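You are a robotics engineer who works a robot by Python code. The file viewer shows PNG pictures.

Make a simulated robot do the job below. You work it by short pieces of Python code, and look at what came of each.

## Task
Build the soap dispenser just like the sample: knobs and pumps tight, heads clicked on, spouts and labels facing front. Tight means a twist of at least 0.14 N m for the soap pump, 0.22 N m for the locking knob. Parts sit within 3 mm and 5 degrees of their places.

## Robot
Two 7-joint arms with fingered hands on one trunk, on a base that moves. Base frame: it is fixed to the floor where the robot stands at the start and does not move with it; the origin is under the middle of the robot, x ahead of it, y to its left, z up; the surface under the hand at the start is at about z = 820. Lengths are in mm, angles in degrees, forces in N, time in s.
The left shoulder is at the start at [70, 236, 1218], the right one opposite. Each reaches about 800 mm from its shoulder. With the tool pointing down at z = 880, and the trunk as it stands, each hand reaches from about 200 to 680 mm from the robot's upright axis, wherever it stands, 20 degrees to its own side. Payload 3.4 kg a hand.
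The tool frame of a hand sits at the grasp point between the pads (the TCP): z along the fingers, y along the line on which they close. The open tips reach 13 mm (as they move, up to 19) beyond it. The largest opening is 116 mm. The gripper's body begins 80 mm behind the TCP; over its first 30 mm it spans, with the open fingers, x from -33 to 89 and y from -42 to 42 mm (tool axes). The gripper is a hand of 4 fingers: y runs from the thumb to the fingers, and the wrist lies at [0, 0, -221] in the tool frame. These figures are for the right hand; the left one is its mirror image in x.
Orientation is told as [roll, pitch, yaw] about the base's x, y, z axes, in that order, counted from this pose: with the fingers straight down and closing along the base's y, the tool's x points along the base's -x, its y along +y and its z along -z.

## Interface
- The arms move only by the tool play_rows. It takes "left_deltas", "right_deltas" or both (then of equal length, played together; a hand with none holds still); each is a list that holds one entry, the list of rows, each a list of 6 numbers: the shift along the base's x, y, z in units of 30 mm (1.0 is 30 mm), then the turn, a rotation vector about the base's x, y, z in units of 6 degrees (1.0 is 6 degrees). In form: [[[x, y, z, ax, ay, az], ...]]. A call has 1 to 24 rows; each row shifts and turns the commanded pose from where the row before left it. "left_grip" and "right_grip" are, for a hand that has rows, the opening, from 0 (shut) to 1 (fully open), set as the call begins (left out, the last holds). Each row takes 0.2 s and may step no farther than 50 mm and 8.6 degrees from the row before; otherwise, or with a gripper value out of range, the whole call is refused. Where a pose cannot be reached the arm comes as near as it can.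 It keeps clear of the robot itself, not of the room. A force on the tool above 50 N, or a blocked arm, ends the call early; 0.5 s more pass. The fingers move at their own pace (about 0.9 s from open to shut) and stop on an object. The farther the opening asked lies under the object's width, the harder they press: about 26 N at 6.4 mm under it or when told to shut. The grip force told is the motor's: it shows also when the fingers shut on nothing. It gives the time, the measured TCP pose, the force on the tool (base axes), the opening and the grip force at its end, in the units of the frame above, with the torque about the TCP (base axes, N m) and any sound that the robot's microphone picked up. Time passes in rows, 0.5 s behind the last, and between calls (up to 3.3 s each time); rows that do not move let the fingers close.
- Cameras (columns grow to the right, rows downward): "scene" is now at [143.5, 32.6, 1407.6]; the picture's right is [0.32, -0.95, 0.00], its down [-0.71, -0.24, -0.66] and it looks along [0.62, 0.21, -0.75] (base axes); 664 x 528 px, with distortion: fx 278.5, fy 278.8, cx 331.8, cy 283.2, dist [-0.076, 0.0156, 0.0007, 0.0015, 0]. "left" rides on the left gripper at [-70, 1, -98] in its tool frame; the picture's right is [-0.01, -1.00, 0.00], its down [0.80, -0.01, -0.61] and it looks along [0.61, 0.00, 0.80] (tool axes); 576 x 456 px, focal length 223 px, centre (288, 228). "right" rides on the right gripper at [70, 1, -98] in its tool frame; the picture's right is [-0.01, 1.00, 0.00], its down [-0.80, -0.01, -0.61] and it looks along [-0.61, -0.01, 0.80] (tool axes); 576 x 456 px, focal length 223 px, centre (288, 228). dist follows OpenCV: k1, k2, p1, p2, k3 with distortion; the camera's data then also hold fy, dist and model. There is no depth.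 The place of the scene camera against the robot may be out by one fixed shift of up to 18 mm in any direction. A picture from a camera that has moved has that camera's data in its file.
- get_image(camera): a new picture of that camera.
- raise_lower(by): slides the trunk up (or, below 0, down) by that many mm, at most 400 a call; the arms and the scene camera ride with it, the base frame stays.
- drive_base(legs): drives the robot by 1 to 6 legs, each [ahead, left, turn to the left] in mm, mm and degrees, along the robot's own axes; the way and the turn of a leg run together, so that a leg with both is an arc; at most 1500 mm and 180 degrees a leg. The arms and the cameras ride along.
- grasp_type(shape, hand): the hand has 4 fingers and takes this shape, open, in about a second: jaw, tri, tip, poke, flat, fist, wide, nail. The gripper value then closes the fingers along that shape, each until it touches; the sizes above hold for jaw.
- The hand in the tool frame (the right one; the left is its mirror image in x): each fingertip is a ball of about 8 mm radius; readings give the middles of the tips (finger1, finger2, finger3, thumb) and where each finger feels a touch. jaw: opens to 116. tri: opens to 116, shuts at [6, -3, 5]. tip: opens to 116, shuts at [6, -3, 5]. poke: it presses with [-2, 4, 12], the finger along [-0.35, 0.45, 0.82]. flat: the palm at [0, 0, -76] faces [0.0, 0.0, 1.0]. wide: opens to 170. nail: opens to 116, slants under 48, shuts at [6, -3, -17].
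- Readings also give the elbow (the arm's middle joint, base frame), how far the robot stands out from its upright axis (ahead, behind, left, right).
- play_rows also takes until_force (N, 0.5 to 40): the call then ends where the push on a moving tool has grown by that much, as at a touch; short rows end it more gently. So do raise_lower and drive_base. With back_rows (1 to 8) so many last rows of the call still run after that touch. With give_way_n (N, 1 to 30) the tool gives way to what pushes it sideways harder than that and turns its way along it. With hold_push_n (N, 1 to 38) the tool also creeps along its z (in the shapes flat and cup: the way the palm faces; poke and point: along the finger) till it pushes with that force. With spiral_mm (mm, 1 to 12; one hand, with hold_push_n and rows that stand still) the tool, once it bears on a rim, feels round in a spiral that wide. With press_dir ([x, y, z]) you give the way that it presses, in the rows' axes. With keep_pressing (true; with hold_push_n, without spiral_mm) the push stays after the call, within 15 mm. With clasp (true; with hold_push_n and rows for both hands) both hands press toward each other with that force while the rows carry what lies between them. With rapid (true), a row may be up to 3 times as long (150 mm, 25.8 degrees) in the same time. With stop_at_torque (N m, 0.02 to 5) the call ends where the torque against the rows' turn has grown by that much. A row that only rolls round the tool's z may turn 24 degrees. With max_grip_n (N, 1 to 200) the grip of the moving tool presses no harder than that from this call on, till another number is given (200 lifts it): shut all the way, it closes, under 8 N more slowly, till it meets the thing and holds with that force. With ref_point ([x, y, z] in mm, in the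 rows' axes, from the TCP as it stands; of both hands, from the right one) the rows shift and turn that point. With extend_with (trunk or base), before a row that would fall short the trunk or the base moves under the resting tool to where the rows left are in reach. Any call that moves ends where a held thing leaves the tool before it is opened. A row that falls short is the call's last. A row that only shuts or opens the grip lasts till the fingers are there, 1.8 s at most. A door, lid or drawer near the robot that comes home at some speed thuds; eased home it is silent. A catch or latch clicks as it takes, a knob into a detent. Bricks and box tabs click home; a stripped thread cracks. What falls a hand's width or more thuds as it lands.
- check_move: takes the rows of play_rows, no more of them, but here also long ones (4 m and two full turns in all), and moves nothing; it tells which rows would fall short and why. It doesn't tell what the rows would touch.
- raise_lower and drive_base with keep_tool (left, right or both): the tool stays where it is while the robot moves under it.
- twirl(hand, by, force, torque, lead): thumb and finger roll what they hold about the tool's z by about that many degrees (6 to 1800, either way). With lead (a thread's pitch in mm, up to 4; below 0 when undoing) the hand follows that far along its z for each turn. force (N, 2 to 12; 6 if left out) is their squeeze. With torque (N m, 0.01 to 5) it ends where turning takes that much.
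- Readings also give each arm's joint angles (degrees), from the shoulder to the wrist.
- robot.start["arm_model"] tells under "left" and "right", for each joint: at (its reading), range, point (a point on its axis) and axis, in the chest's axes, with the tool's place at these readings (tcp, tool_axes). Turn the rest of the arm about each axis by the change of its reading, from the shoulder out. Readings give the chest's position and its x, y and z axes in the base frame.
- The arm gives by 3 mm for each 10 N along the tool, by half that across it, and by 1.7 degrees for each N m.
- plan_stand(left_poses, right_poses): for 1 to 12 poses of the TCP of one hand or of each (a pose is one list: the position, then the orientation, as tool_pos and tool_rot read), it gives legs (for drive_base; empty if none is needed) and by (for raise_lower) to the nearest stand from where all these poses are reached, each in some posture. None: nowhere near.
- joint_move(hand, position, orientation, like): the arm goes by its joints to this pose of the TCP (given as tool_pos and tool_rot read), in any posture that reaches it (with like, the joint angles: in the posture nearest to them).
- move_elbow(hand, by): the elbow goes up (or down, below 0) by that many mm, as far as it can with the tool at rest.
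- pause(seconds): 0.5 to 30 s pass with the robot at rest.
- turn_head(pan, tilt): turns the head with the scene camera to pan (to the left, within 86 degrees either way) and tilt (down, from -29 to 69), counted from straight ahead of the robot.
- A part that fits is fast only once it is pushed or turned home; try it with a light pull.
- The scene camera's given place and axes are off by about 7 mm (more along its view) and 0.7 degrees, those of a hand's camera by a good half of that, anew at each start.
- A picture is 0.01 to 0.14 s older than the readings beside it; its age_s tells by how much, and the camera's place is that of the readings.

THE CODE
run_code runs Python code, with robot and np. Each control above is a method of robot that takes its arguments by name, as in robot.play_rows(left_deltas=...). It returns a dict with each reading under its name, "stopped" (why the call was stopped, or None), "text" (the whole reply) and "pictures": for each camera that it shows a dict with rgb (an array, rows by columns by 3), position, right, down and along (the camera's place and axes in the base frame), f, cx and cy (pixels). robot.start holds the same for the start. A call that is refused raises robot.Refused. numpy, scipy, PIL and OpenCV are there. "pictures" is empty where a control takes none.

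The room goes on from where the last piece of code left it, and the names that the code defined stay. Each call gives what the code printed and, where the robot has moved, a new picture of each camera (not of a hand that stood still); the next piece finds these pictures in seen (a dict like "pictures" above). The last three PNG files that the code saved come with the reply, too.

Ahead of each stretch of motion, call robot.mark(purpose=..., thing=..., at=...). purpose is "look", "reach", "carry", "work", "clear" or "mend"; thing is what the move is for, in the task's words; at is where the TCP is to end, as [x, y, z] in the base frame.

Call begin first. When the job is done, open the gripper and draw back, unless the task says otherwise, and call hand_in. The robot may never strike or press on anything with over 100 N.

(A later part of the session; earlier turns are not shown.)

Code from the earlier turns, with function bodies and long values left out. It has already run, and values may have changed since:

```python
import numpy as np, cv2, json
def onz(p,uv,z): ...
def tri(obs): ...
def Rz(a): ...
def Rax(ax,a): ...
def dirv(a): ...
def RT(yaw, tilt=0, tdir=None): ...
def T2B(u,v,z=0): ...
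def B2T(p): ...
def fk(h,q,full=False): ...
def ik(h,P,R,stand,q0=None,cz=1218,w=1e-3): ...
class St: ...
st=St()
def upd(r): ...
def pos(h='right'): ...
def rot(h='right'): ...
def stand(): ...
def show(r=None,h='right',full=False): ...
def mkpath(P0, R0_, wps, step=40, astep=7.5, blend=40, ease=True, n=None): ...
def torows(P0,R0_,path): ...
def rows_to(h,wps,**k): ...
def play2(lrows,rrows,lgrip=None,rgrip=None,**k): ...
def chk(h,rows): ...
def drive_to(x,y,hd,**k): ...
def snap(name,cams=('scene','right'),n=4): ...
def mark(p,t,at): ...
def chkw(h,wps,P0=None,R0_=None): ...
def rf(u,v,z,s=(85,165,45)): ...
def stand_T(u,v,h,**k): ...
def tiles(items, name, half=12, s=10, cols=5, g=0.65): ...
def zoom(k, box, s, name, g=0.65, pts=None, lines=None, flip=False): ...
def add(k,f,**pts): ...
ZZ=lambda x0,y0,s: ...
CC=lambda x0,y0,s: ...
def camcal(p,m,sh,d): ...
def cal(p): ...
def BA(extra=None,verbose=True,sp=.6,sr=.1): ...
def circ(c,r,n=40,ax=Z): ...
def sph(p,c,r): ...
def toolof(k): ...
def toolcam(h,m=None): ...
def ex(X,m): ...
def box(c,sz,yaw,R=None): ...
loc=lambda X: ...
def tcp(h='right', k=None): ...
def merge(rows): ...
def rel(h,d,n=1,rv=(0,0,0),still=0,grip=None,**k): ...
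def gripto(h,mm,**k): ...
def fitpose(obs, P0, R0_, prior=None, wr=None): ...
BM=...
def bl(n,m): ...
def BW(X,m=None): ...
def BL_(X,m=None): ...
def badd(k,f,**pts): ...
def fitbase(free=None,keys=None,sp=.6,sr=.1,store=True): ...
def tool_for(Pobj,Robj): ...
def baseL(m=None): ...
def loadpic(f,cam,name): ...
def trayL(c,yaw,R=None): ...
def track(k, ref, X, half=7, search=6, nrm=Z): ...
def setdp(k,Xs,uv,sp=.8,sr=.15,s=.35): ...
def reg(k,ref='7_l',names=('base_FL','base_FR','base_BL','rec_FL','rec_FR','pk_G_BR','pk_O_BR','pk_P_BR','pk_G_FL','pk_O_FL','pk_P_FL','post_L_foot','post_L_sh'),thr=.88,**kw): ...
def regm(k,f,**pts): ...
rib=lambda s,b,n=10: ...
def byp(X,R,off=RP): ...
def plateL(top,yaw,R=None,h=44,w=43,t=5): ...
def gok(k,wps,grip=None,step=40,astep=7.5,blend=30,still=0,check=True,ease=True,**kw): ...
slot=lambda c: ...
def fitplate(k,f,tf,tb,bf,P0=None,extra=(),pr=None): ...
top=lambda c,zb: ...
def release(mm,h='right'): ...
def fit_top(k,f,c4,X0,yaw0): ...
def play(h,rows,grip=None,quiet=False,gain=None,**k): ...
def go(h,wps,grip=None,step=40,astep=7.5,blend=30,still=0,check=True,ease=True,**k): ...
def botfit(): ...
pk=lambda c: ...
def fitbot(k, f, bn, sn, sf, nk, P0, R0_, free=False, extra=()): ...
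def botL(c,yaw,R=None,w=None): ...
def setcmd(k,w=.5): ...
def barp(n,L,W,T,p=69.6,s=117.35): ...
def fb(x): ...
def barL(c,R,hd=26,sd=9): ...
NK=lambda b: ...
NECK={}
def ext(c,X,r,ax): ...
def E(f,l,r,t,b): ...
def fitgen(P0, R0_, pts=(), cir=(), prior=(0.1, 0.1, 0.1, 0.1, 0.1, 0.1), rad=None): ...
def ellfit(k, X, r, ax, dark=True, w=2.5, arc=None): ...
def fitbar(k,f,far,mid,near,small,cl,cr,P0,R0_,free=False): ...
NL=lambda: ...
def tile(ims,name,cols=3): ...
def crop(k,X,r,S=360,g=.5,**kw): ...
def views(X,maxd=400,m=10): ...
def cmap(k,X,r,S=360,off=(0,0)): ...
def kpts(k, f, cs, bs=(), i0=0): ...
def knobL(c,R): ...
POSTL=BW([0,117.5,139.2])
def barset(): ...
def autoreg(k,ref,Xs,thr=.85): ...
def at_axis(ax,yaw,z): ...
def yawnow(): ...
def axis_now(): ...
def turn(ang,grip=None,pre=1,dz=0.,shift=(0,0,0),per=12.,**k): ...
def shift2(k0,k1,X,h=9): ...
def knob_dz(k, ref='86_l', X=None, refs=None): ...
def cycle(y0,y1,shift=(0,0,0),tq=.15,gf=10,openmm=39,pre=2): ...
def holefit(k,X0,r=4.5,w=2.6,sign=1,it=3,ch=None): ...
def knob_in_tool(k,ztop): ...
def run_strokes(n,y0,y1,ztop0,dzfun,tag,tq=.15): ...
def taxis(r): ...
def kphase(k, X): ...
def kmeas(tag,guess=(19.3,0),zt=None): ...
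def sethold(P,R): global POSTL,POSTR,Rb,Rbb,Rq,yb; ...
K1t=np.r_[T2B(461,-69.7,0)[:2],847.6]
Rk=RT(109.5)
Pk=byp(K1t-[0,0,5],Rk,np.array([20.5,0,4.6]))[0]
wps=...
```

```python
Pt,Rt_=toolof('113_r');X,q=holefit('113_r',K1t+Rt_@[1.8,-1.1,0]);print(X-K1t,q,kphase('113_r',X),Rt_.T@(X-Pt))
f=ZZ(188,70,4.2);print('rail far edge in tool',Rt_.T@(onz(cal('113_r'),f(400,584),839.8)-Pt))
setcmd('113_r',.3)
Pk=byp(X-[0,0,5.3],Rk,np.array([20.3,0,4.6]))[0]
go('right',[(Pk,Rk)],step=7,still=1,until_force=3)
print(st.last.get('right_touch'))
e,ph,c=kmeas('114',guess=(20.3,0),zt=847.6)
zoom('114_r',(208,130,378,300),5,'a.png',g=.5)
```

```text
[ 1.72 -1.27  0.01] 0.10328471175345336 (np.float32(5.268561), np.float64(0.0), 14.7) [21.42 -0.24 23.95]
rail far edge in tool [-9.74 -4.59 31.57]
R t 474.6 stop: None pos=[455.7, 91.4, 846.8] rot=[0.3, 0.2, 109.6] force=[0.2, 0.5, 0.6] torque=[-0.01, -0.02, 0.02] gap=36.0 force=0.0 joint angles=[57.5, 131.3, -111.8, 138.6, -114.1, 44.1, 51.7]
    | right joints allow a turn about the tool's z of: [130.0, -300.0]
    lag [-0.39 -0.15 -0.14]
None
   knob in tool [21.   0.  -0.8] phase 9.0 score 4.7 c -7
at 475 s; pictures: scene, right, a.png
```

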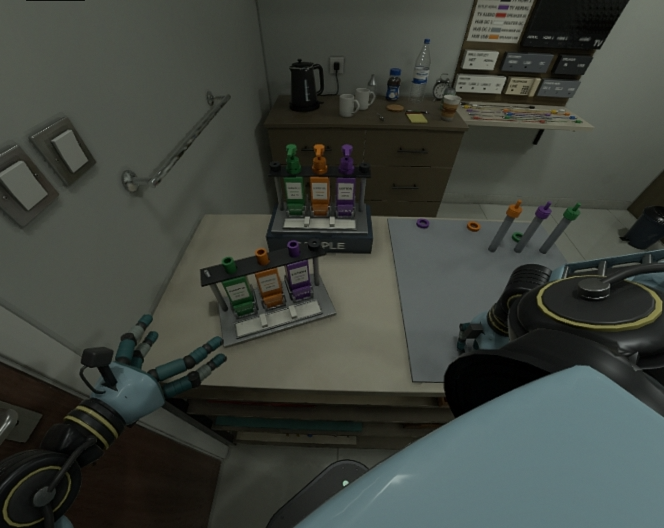

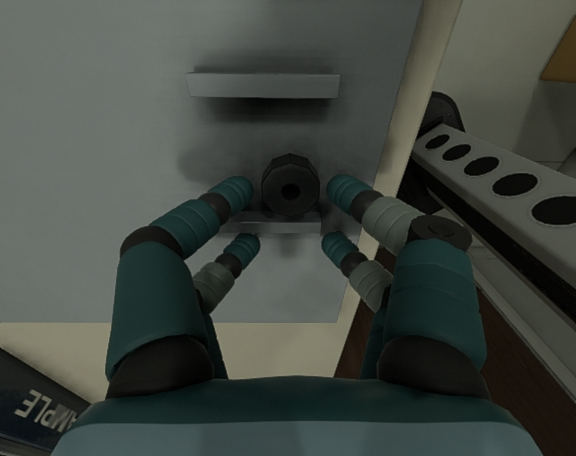

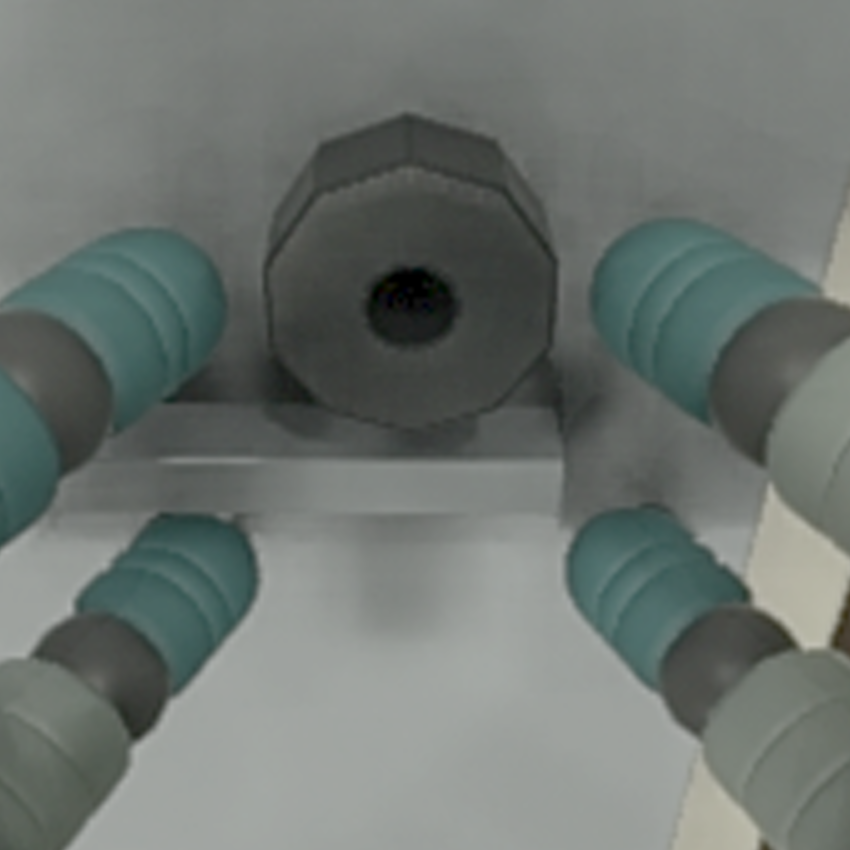

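```python
gripto('right',10,max_grip_n=12)
print(st.last.get('right_touch'))
KT=np.array([20.6,.3,-1.]);Rp=RT(187)
Ph=byp(POSTL+[0,0,19+7],Rp,KT)[0]
mark('carry','locking knob',Ph-[0,0,16])
P=pos('right')
go('right',[(P+[0,0,24],Rk),(T2B(525,-30,895),Rk),(T2B(570,170,1022),RT(150)),(Ph+[0,0,24],Rp),(Ph,Rp)],blend=22,still=2)
print(st.last.get('right_touch'))
snap('115',('scene','right','left'))
zoom('115_r',(188,0,388,260),4,'a.png',g=.5,lines=NL()+barset()+baseL())
zoom('115_l',(180,55,290,155),10,'b.png',g=.6,lines=NL())
```

```text
R t 475.7 stop: None pos=[455.5, 91.4, 847.0] rot=[0.3, 0.2, 109.6] force=[-0.2, 0.2, -0.8] torque=[0.0, 0.0, 0.0] gap=22.5 force=12.4 joint angles=[57.4, 131.3, -111.7, 138.7, -114.1, 44.2, 51.7]
    | left_mean force: [0.22, -0.36, -0.34]
    | right_mean force: [-0.04, 0.06, 0.43]
    | right_touch: [[17.7, 14.0, 4.1], -, -, [19.8, -14.3, 4.2]]
    | right joints allow a turn about the tool's z of: [130.0, -300.0]
    lag [-0.46 -0.06  0.1 ]
[[17.7, 14.0, 4.1], None, None, [19.8, -14.3, 4.2]]
R t 481.2 stop: None pos=[369.5, 663.1, 997.3] rot=[-0.1, 0.0, -172.8] force=[-0.1, 0.4, 0.4] torque=[0.01, 0.03, 0.03] gap=22.4 force=11.8 joint angles=[82.9, 12.4, -76.9, 61.5, -101.8, 96.5, 8.3]
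    | left_mean force: [0.35, -0.13, -0.08]
    | right_mean force: [-0.07, 0.05, -0.32]
    | right_touch: [[17.0, 14.2, 3.9], -, -, [19.1, -15.4, 3.6]]
    | right joints allow a turn about the tool's z of: [170.0, -180.0]
    lag [-2.07  2.03 -0.26]
[[17.0, 14.2, 3.9], None, None, [19.1, -15.4, 3.6]]
at 481 s; pictures: scene, right, a.png, b.png
```

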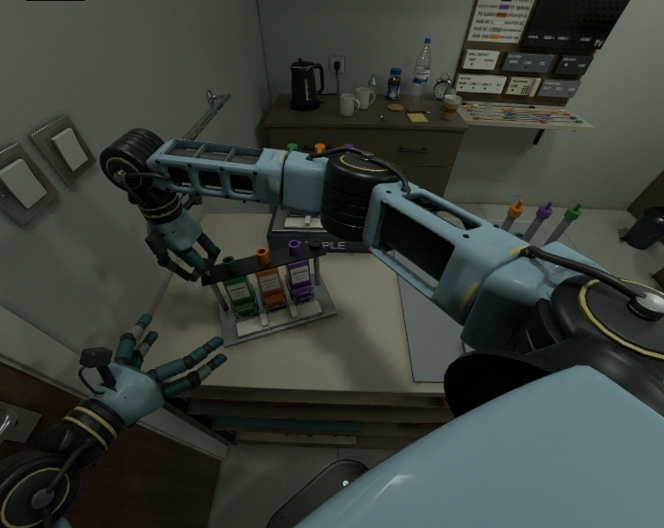

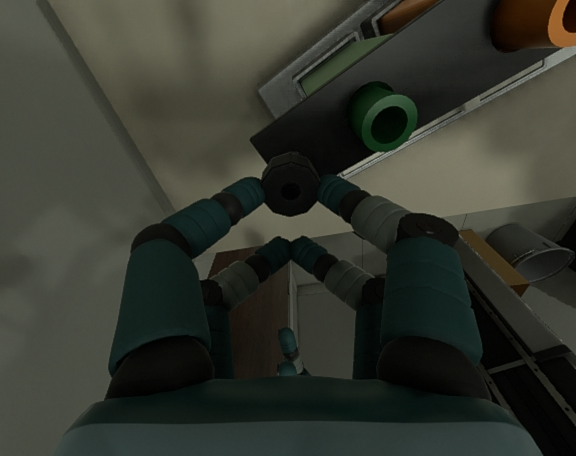

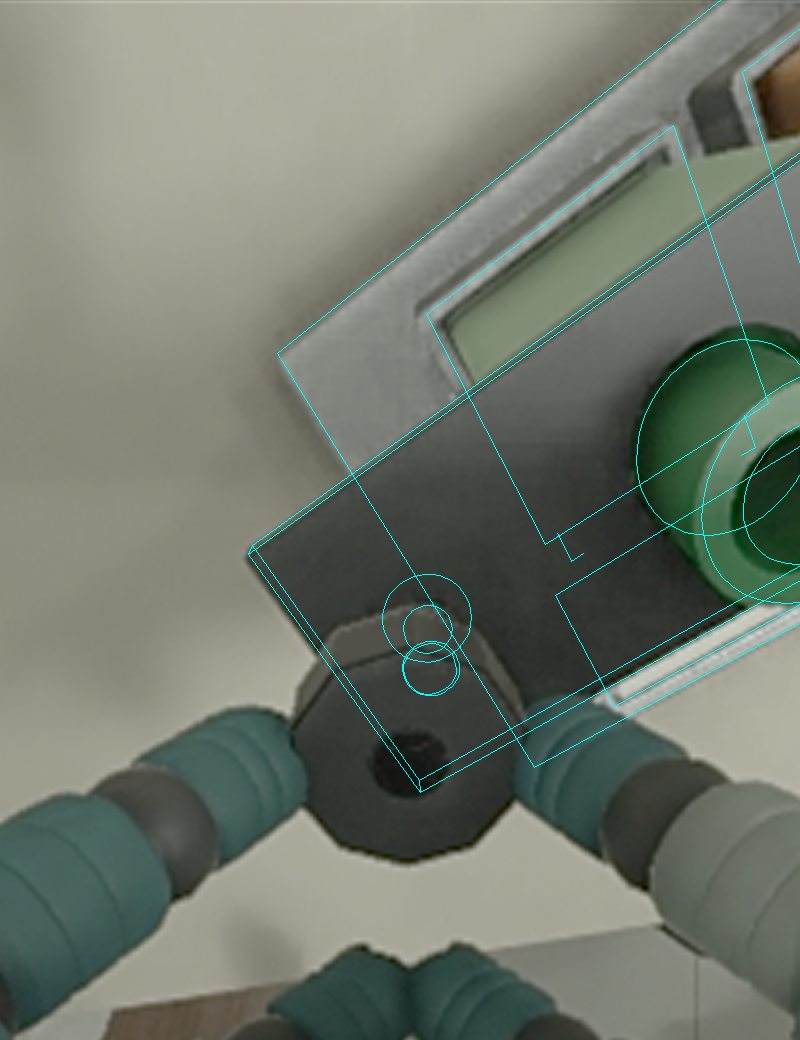

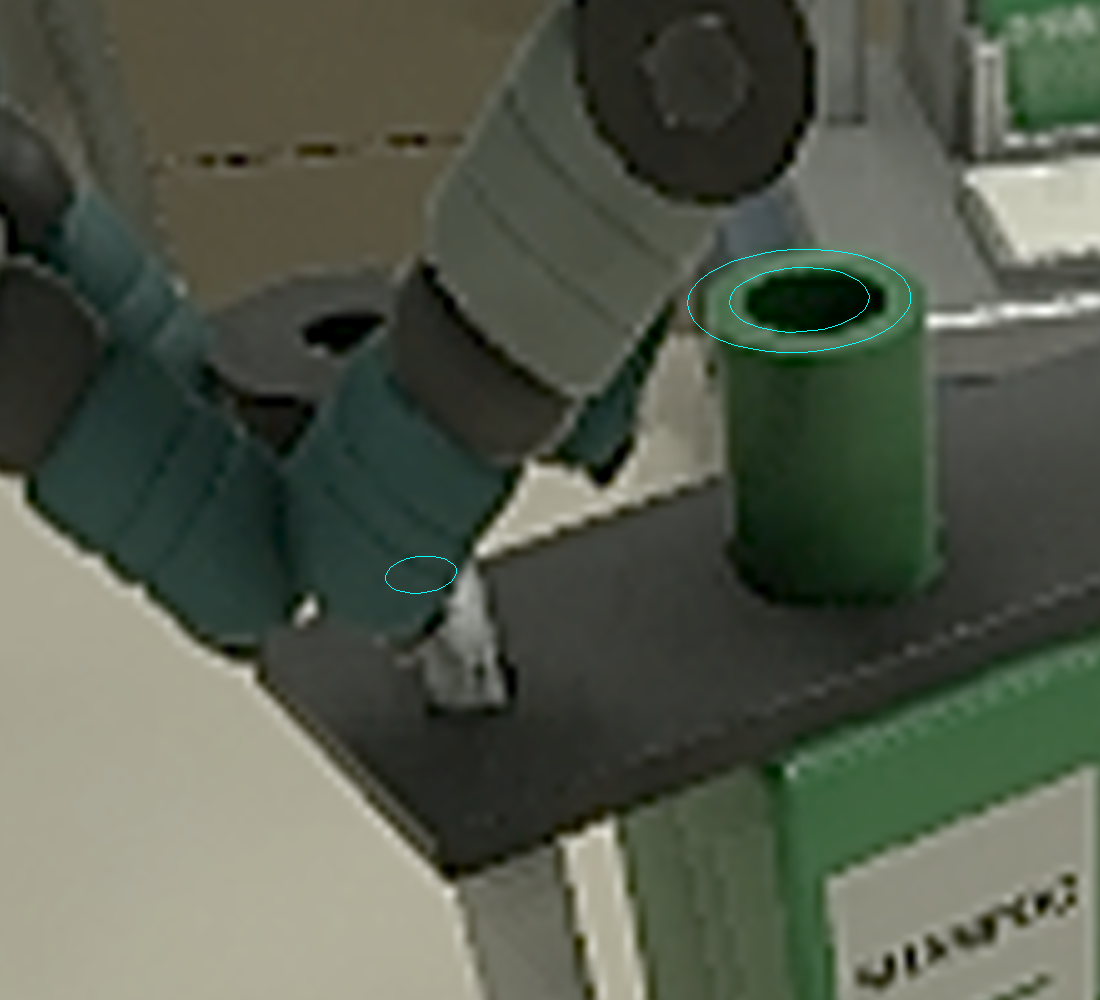

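```python
zoom('112_l',(190,40,410,260),4.8,'a.png',g=.6,lines=baseL()+NL()+[circ(BW([0,-117.5,143.6]),4.5)])
fr=ZZ(188,0,4)
setdp('115_r',np.array([BW(bl('base_BL',BM)),BW(bl('pk_G_BL',BM)),BW(bl('pk_G_BR',BM)),BW(bl('pk_O_BL',BM))]),np.array([fr(276,352),fr(422,314),fr(673,126),fr(741,72)]))
X,q=holefit('115_r',BW(NECK['G']),r=7.5);print(BL_(X),q)
zoom('115_r',(238,70,428,230),5.5,'b.png',g=.45,lines=[circ(X,7.5),circ(X,12)]+barset())
```

```text
reg 115_r 4 pts [ 0.02 -0.32 -0.24 -0.03  0.02  0.07] rms 0.24
[ -0.41  69.55 153.77] 0.18485841734630187
at 481 s; pictures: a.png, b.png
```

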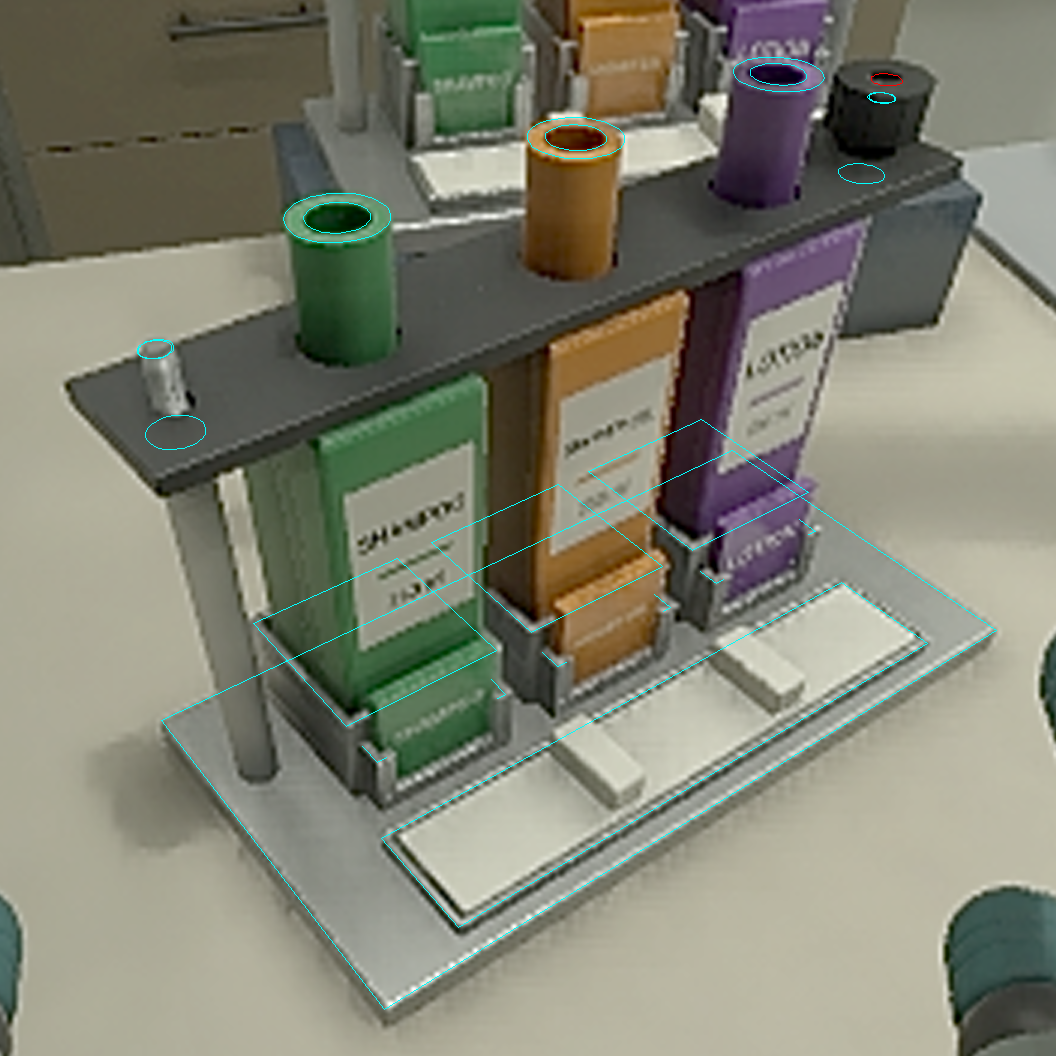

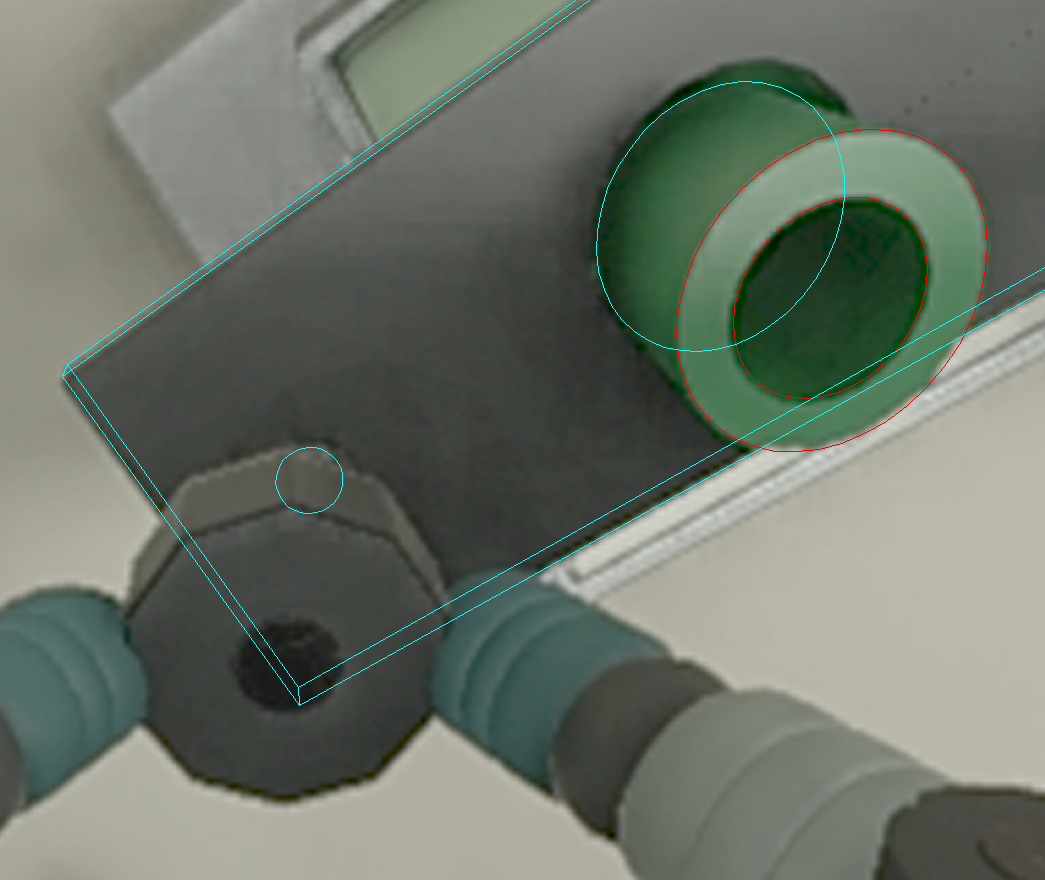

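```python
XL=[BW(NECK['P']),BW(NECK['O']),BW(NECK['G']),BW(bl('base_FR',BM)),BW(bl('base_FL',BM)),BW([-23.8,133.5,124]),BW([0,-117.5,143.6])]
autoreg('115_l','112_l',XL)
X,e=tri([(cal('115_r'),ZZ(238,70,5.5)(289,665)),(cal('115_l'),ZZ(180,55,10)(349,331))]);print(BL_(X),e)
Pt,Rt_=toolof('115_r');KT=Rt_.T@(X-Pt);print('in tool',KT,'err',X-POSTL,'lag',Pt-st.cmd[0])
d=-(X-POSTL);d[2]=-(X-POSTL)[2]+21.5;d[:2]+=0.5*(Pt-st.cmd[0])[:2]
rel('right',d,2,still=1)
snap('116',('right','left'))
XR=[BW(bl('base_BL',BM)),BW(bl('pk_G_BL',BM)),BW(bl('pk_G_BR',BM)),BW([-.4,69.55,153.8]),BW([23.8,133.5,124])]
autoreg('116_r','115_r',XR);autoreg('116_l','112_l',XL)
Pt,Rt_=toolof('116_r');X=Pt+Rt_@KT;print('err',X-POSTL,'lag',Pt-st.cmd[0])
zoom('116_l',(190,65,270,145),12,'c.png',g=.55,lines=knobL(X,Rz(7))+NL())
```

```text
reg 115_l 7 pts [-0.12  0.51 -0.37  0.08 -0.07  0.2 ] rms 0.22
[  0.04 120.44 163.7 ] [array([ 0.4, -0.1]), array([-0.2,  0. ])]
in tool [21.29  0.31 -0.57] err [-1.82  2.31 24.5 ] lag [-2.19  1.86 -1.01]
R t 481.9 stop: None pos=[369.8, 660.8, 994.1] rot=[-0.1, 0.0, -172.7] force=[0.1, 0.1, -0.8] torque=[-0.03, 0.02, 0.0] gap=20.1 force=11.7 joint angles=[82.6, 13.0, -77.0, 62.5, -101.8, 96.4, 8.6]
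    | right_touch: [[18.2, 14.0, 5.2], -, -, [17.1, -15.1, 4.7]]
    | right joints allow a turn about the tool's z of: [170.0, -180.0]
    lag [-2.36  0.88  0.7 ]
reg 116_r 5 pts [-0.17 -0.38 -1.01 -0.13 -0.12 -0.11] rms 0.28
reg 116_l 7 pts [-0.22  0.48 -0.31  0.07 -0.06  0.21] rms 0.2
err [-1.85  0.09 22.72] lag [-2.12  0.77 -0.12]
at 482 s; pictures: scene, c.png
```

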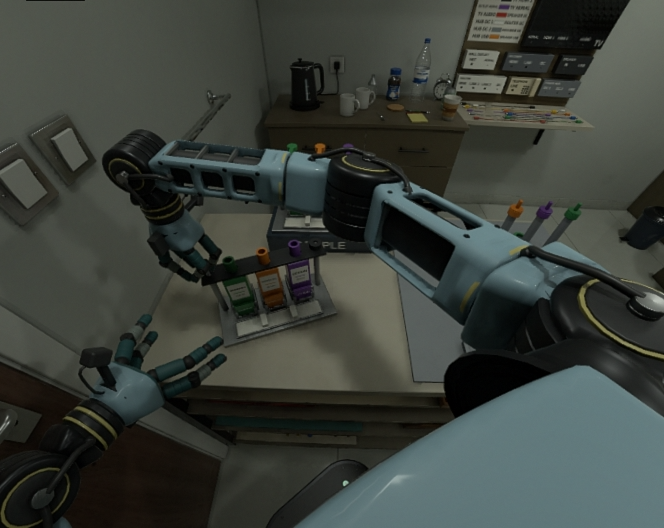

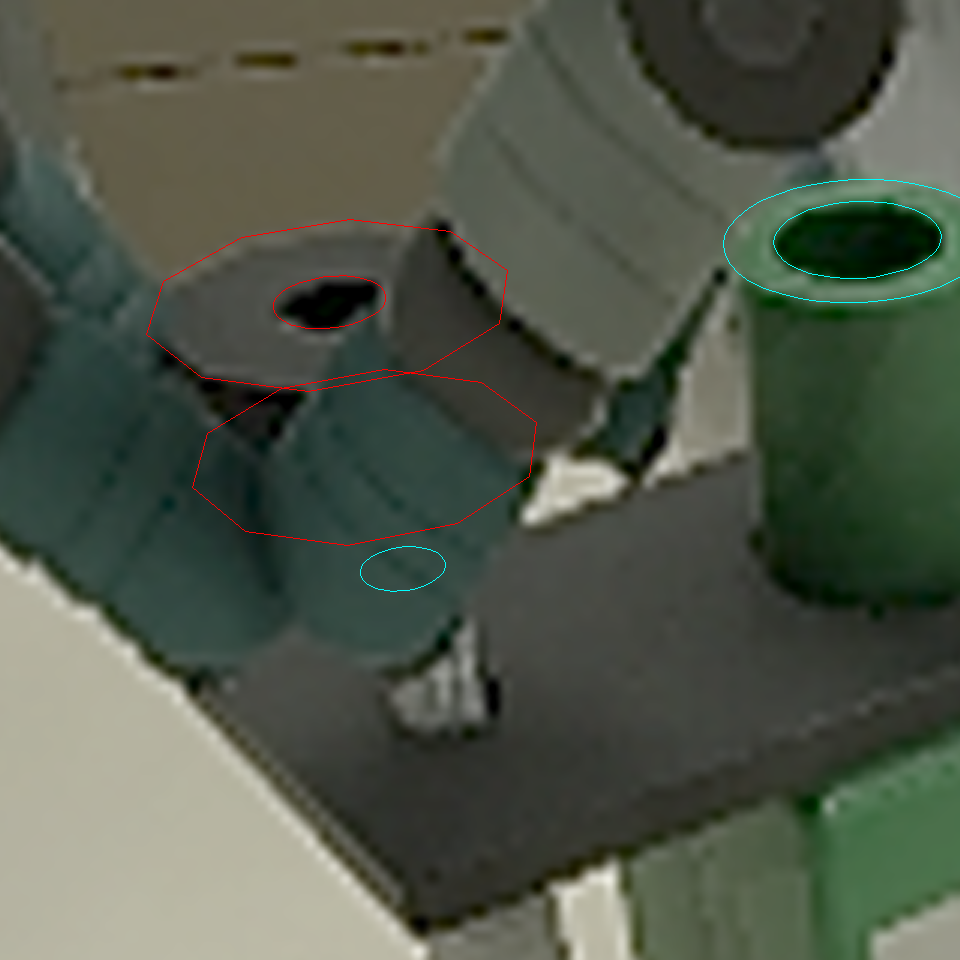

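```python
play('right',[[1.7/30,-.1/30,-.5/30,0,0,0],[0,0,-1/30,0,0,0]]+[[0,0,-1.5/30,0,0,0]]*10,until_force=2.5)
print(st.last.get('right_touch'))
snap('117',('right','left'))
autoreg('117_r','115_r',XR);autoreg('117_l','112_l',XL)
Pt,Rt_=toolof('117_r');X=Pt+Rt_@KT;print('err',X-POSTL)
zoom('117_l',(190,65,270,145),12,'c.png',g=.55,lines=knobL(X,Rz(7))+NL())
zoom('117_r',(238,130,338,230),8,'a.png',g=.45,lines=knobL(X,Rz(7)))
```

```text
R t 484.6 stop: stopped in row 11 (right hand): the force on the tool changed by as much as was asked; the commanded pose now lies on the row's line, as far along as the tool got pos=[373.0, 659.9, 983.6] rot=[-0.1, 0.0, -172.7] force=[-3.3, 1.8, -0.3] torque=[0.02, 0.01, 0.06] gap=19.9 force=11.7 joint angles=[81.5, 13.5, -77.5, 62.6, -102.3, 95.2, 8.2]
    | right_touch: [[18.4, 14.0, 3.5], -, -, [18.1, -14.4, 4.9]]
    | right joints allow a turn about the tool's z of: [170.0, -180.0]
    | stopped in row 11 (right hand): the force on the tool changed by as much as was asked; the commanded pose now lies on the row's line, as far along as the tool got
[[18.4, 14.0, 3.5], None, None, [18.1, -14.4, 4.9]]
reg 117_r 5 pts [ 0.06 -0.34  0.76  0.03 -0.18 -0.16] rms 0.53
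reg 117_l 6 pts [ 1.24 -0.18 -0.28  0.09 -0.08  0.05] rms 0.16
err [ 0.33 -0.87 11.61]
at 485 s; pictures: scene, right, c.png, a.png
```

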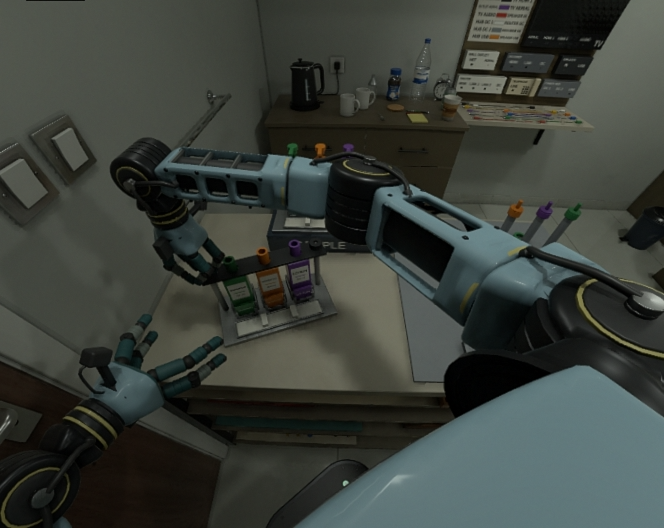

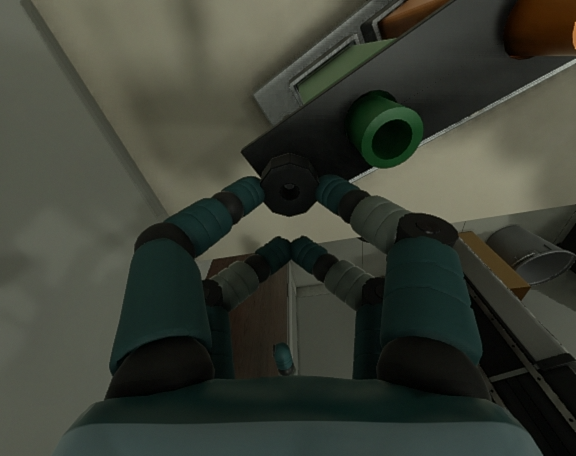

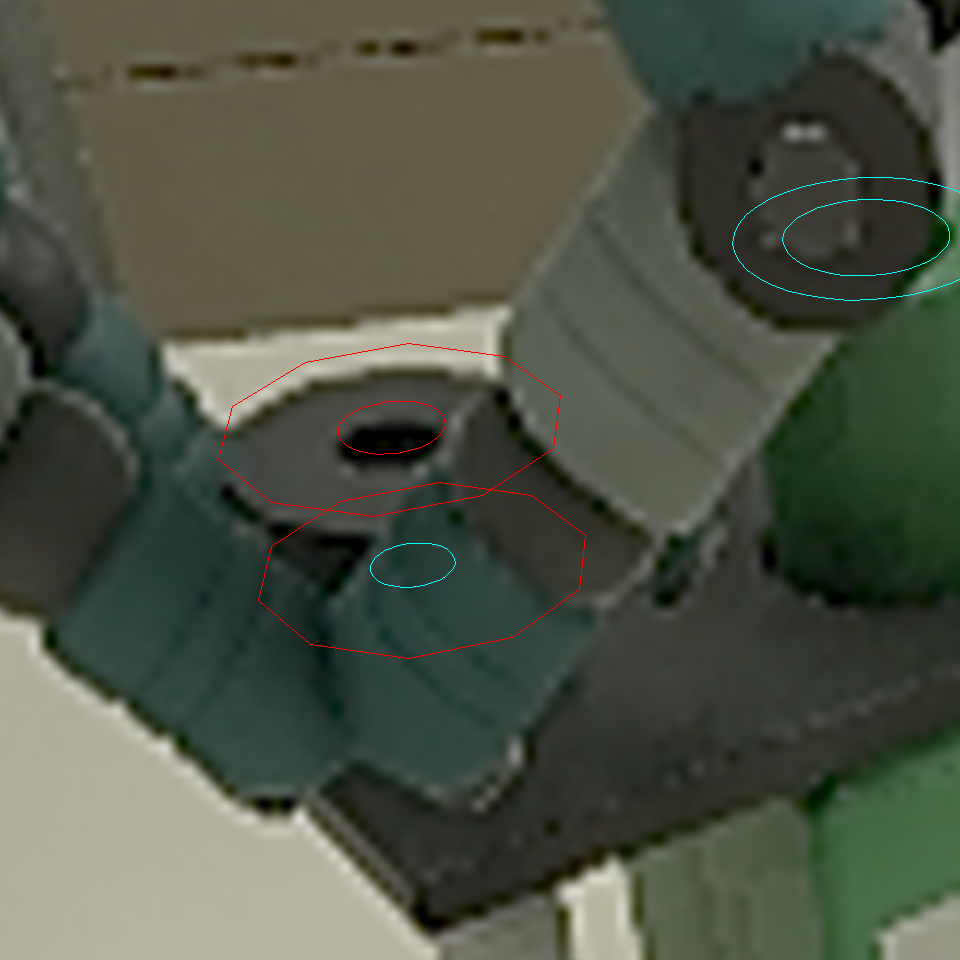

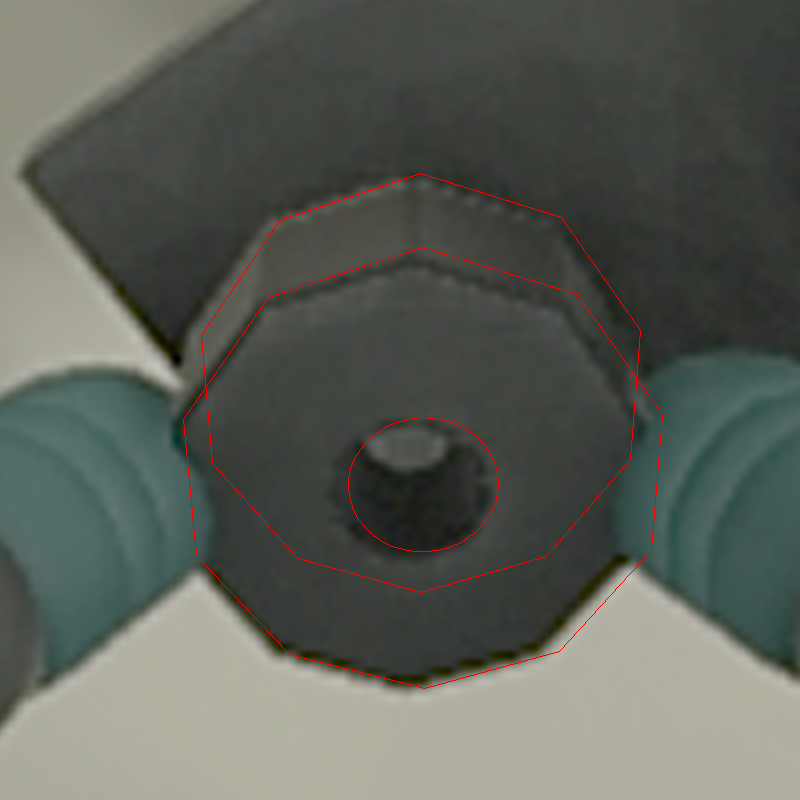

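```python
mark('work','locking knob',pos('right')-[0,0,6])
AX=np.r_[POSTL[:2],0];KP=np.array([20.8,0,0])
r=turn(-116,pre=2,shift=(-1.0,.8,-1.2),per=8.5,stop_at_torque=.15,give_way_n=2)
KP=np.array([20.,-.3,0])
if not r['stopped']: turn(187-yawnow(),grip=38,pre=1,per=8.5)
snap('118',('right','left'));snap('118ref',('left',));autoreg('118ref_l','112_l',XL)
e,q,X=knob_in_tool('118_r',POSTL[2]+9.3);print(e,q)
tile([zoom('118_r',(218,130,368,280),3.5,None,g=.45,lines=[circ(X,4.5)]),zoom('118ref_l',(190,65,270,145),6.5,None,g=.55,lines=knobL(POSTL+[0,0,9.3],Rz(0)))],'a.png',cols=2)
```

```text
t488 yaw 70.8 ax [  0.3  -1.6 982.3] F [-4.3, -0.4, -0.8] T [0.0, 0.0, -0.04] gap 18.8 gf 12.0 j7 116  []
t493 yaw 187.3 ax [  2.9  -1.5 982.7] F [0.4, 0.5, 0.5] T [0.02, 0.01, -0.02] gap 38.3 gf 0.2 j7 7  []
reg 118ref_l 6 pts [ 1.67  0.07 -1.64  0.07 -0.04  0.24] rms 0.27
[17.02 -1.71  1.65] 0.19272811702417803
at 493 s; pictures: scene, right, a.png
```

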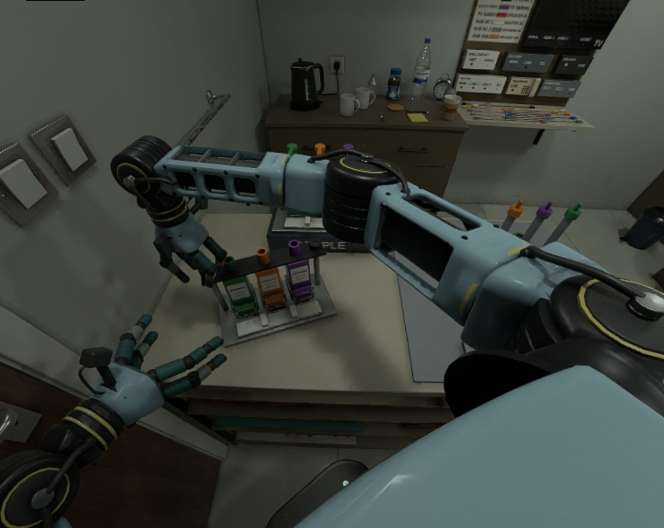

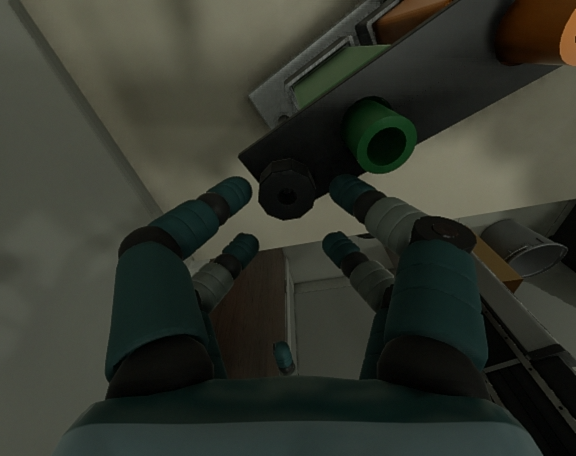

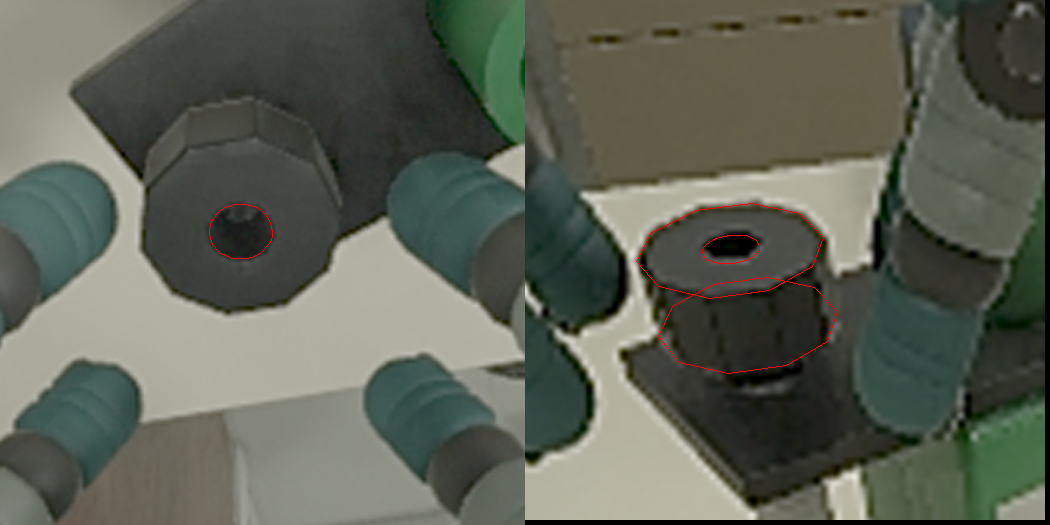

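```python
st.cmd=tcp();rel('right',rot('right')@[-2.2,-1.3,3.2],1)
snap('118',('right','left'))
ZT1=POSTL[2]+9.6
dzL=lambda k:knob_dz(k,'118ref_l',POSTL+[0,0,9.6],[BW(bl('base_FR',BM)),BW(NECK['O']),BW(bl('base_FL',BM))])
ok=run_strokes(6,187,71,ZT1,dzL,'118')
print(ok,dzL('118_l'))
tile([zoom('118_r',(218,130,368,280),3.5,None,g=.45),zoom('118_l',(190,65,270,145),6.5,None,g=.55)],'a.png',cols=2)
```

```text
R t 493.9 stop: None pos=[372.8, 660.7, 980.5] rot=[1.0, -1.0, -172.8] force=[0.1, 0.9, 0.3] torque=[-0.02, -0.02, 0.02] gap=38.3 force=0.1 joint angles=[82.3, 12.4, -78.8, 59.7, -100.3, 95.2, 6.9]
    | right joints allow a turn about the tool's z of: [170.0, -170.0]
    lag [-0.34 -0.02  0.75]
  dz -0.05 [18.6 -0.6 -1. ] 0.25
t498 yaw 70.6 ax [ -0.4  -0.7 979.8] F [-2.4, -1.5, -0.5] T [0.01, -0.03, 0.01] gap 21.8 gf 10.3 j7 117  []
t502 yaw 187.1 ax [  1.   -1.3 980.7] F [0.0, -0.4, -0.1] T [0.02, -0.01, -0.01] gap 39.0 gf 0.0 j7 8  []
  dz -0.58 [19.6 -1.4 -0.6] 0.21
t507 yaw 71.0 ax [ -0.   -0.7 979.1] F [-3.3, -0.5, -0.8] T [0.03, 0.01, -0.02] gap 23.3 gf 9.7 j7 116  []
t511 yaw 186.8 ax [  1.   -1.3 978.7] F [0.3, 1.0, 0.5] T [0.05, -0.03, -0.01] gap 39.4 gf 0.0 j7 8  []
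  dz -0.92 [19.4 -1.2 -2.3] 0.14
t515 yaw 70.2 ax [  0.6  -2.6 979. ] F [-1.9, -0.3, -1.2] T [0.02, 0.03, 0.06] gap 22.0 gf 10.4 j7 117  []
t520 yaw 187.1 ax [ -1.   -2.3 981.4] F [-0.5, -0.7, 0.2] T [0.03, 0.01, 0.02] gap 39.8 gf 0.1 j7 8  []
  dz -1.35 [20.7 -2.5  0.3] 0.2
t524 yaw 70.8 ax [  0.5  -0.8 979.3] F [-1.1, 1.0, 0.1] T [0.04, 0.01, 0.03] gap 23.0 gf 10.7 j7 117  []
t528 yaw 187.4 ax [ -0.6  -1.  980.2] F [0.6, 1.1, -0.1] T [-0.01, 0.02, 0.01] gap 39.3 gf 0.1 j7 8  []
  dz -1.69 [20.2 -0.9  0.4] 0.24
t533 yaw 71.1 ax [ -0.9  -0.4 978.8] F [0.6, 0.9, -0.5] T [0.06, -0.01, 0.05] gap 20.7 gf 10.3 j7 117  []
t537 yaw 186.9 ax [ -0.9  -0.5 979.9] F [-0.3, 0.2, -1.0] T [0.01, -0.02, 0.0] gap 38.5 gf 0.1 j7 8  []
  dz -1.97 [20.5 -0.1  0.5] 0.27
t541 yaw 70.9 ax [ -1.5  -0.1 979. ] F [1.2, -0.9, -0.4] T [-0.02, -0.01, 0.05] gap 20.0 gf 10.3 j7 116  []
t545 yaw 186.9 ax [ -0.2   0.7 978.3] F [-0.2, -0.2, 0.3] T [-0.01, -0.01, -0.01] gap 38.3 gf 0.0 j7 8  []
True -2.3847092829742014
at 545 s; pictures: scene, right, a.png
```

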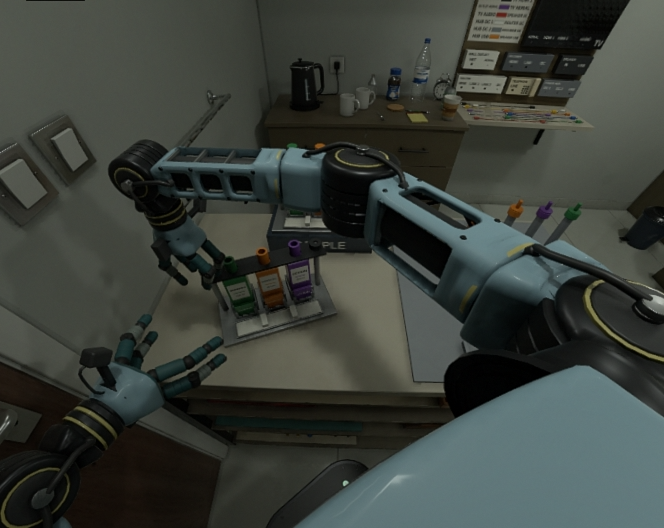

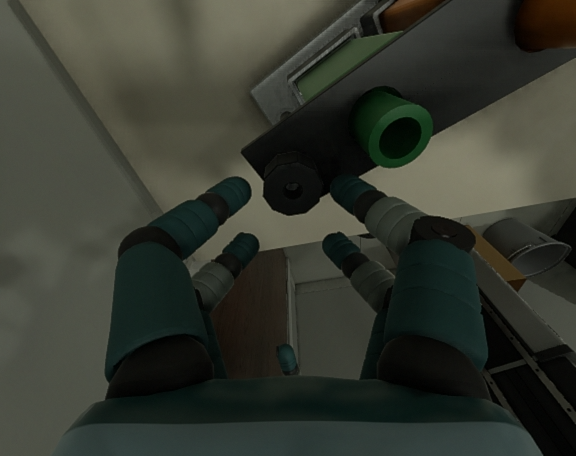

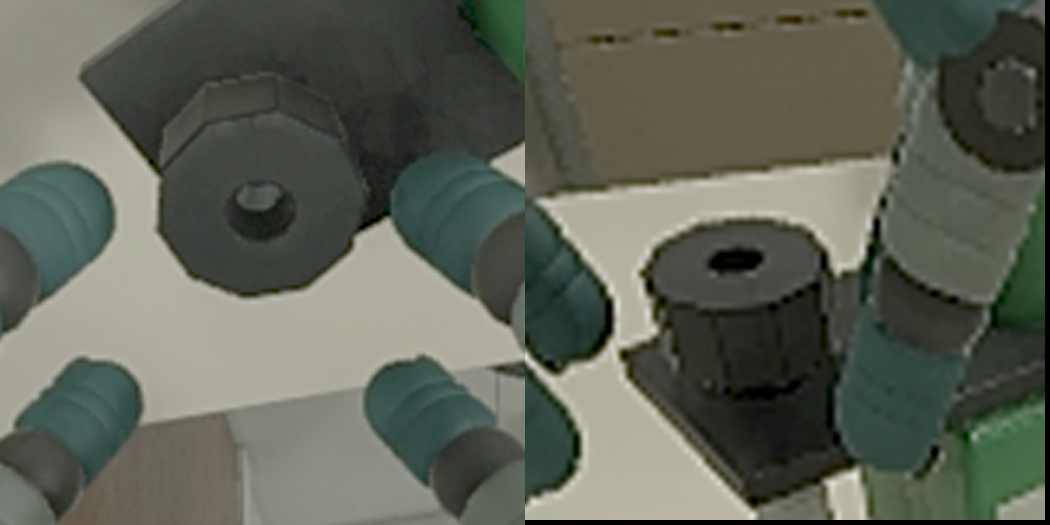

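```python
print(st.last['right_tool_rot'])
ok=run_strokes(9,187,71,ZT1,dzL,'118')
print(ok,st.last['right_tool_rot'])
tile([zoom('118_r',(218,130,368,280),3.5,None,g=.45),zoom('118_l',(190,65,270,145),6.5,None,g=.55)],'a.png',cols=2)
```

```text
[1.1, -0.9, -173.1]
  dz -2.38 [21.8  1.  -1.4] 0.21
t550 yaw 71.8 ax [  0.5   1.  977.2] F [1.1, 1.3, 0.4] T [0.02, -0.03, 0.06] gap 23.0 gf 9.7 j7 115  []
t554 yaw 187.0 ax [ -0.  -1. 978.] F [0.0, -0.3, -0.5] T [0.0, 0.0, 0.04] gap 39.5 gf 0.0 j7 8  []
  dz -2.88 [21.1  0.9 -0.7] 0.28
t558 yaw 71.2 ax [  0.1   0.1 977.4] F [1.7, -1.4, -0.6] T [0.03, -0.03, 0.07] gap 20.7 gf 9.6 j7 116  []
t562 yaw 186.6 ax [ -0.1   0.  976.9] F [-1.3, -0.1, 0.3] T [0.02, 0.01, -0.01] gap 39.3 gf 0.1 j7 8  []
  dz -3.26 [20.7  0.5 -1.5] 0.23
t566 yaw 70.5 ax [  1.3  -0.7 976.4] F [0.2, -2.3, 0.7] T [0.04, 0.01, 0.01] gap 21.6 gf 9.7 j7 117  []
t571 yaw 187.0 ax [  0.4   0.9 976. ] F [0.1, 0.2, 0.3] T [-0.01, 0.0, -0.02] gap 39.1 gf 0.0 j7 7  []
  dz -3.59 [20.1  1.  -2.3] 0.26
t575 yaw 71.1 ax [  0.8  -1.1 977. ] F [-1.3, -1.2, -0.2] T [0.02, -0.01, 0.01] gap 19.4 gf 10.2 j7 117  []
t579 yaw 187.1 ax [ -0.4  -0.8 975.5] F [0.2, -0.7, -0.2] T [0.0, 0.02, -0.03] gap 40.3 gf 0.1 j7 8  []
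  dz -3.90 [20.4 -0.6 -1.7] 0.2
t583 yaw 70.9 ax [ -0.9  -1.  974.1] F [-0.6, 0.9, -0.2] T [0.0, 0.0, 0.06] gap 23.3 gf 10.0 j7 117  []
t588 yaw 186.8 ax [  1.1  -2.4 976.2] F [0.7, -0.4, -0.1] T [0.03, 0.03, 0.01] gap 39.6 gf 0.1 j7 8  []
  dz -4.28 [18.9 -1.4 -1.3] 0.33
t592 yaw 71.3 ax [  0.2   0.4 975. ] F [-1.1, -0.8, 0.2] T [0.03, -0.01, 0.09] gap 22.5 gf 10.0 j7 116  []
t596 yaw 186.5 ax [ -1.7  -1.  975.6] F [-0.5, -0.2, -0.2] T [0.02, -0.01, 0.0] gap 39.1 gf 0.1 j7 8  []
  dz -4.53 [20.6 -0.1 -1.2] 0.23
t599 yaw 157.8 ax [ -3.2   2.7 975.9] F [-2.8, 2.3, 1.2] T [0.0, 0.08, 0.11] gap 21.2 gf 10.0 j7 35 stopped in row 7 (right hand): the torque grew by the amount asked; the commanded pose is now the measured one []
False [1.0, -1.0, 157.8]
at 599 s; pictures: scene, right, a.png
```

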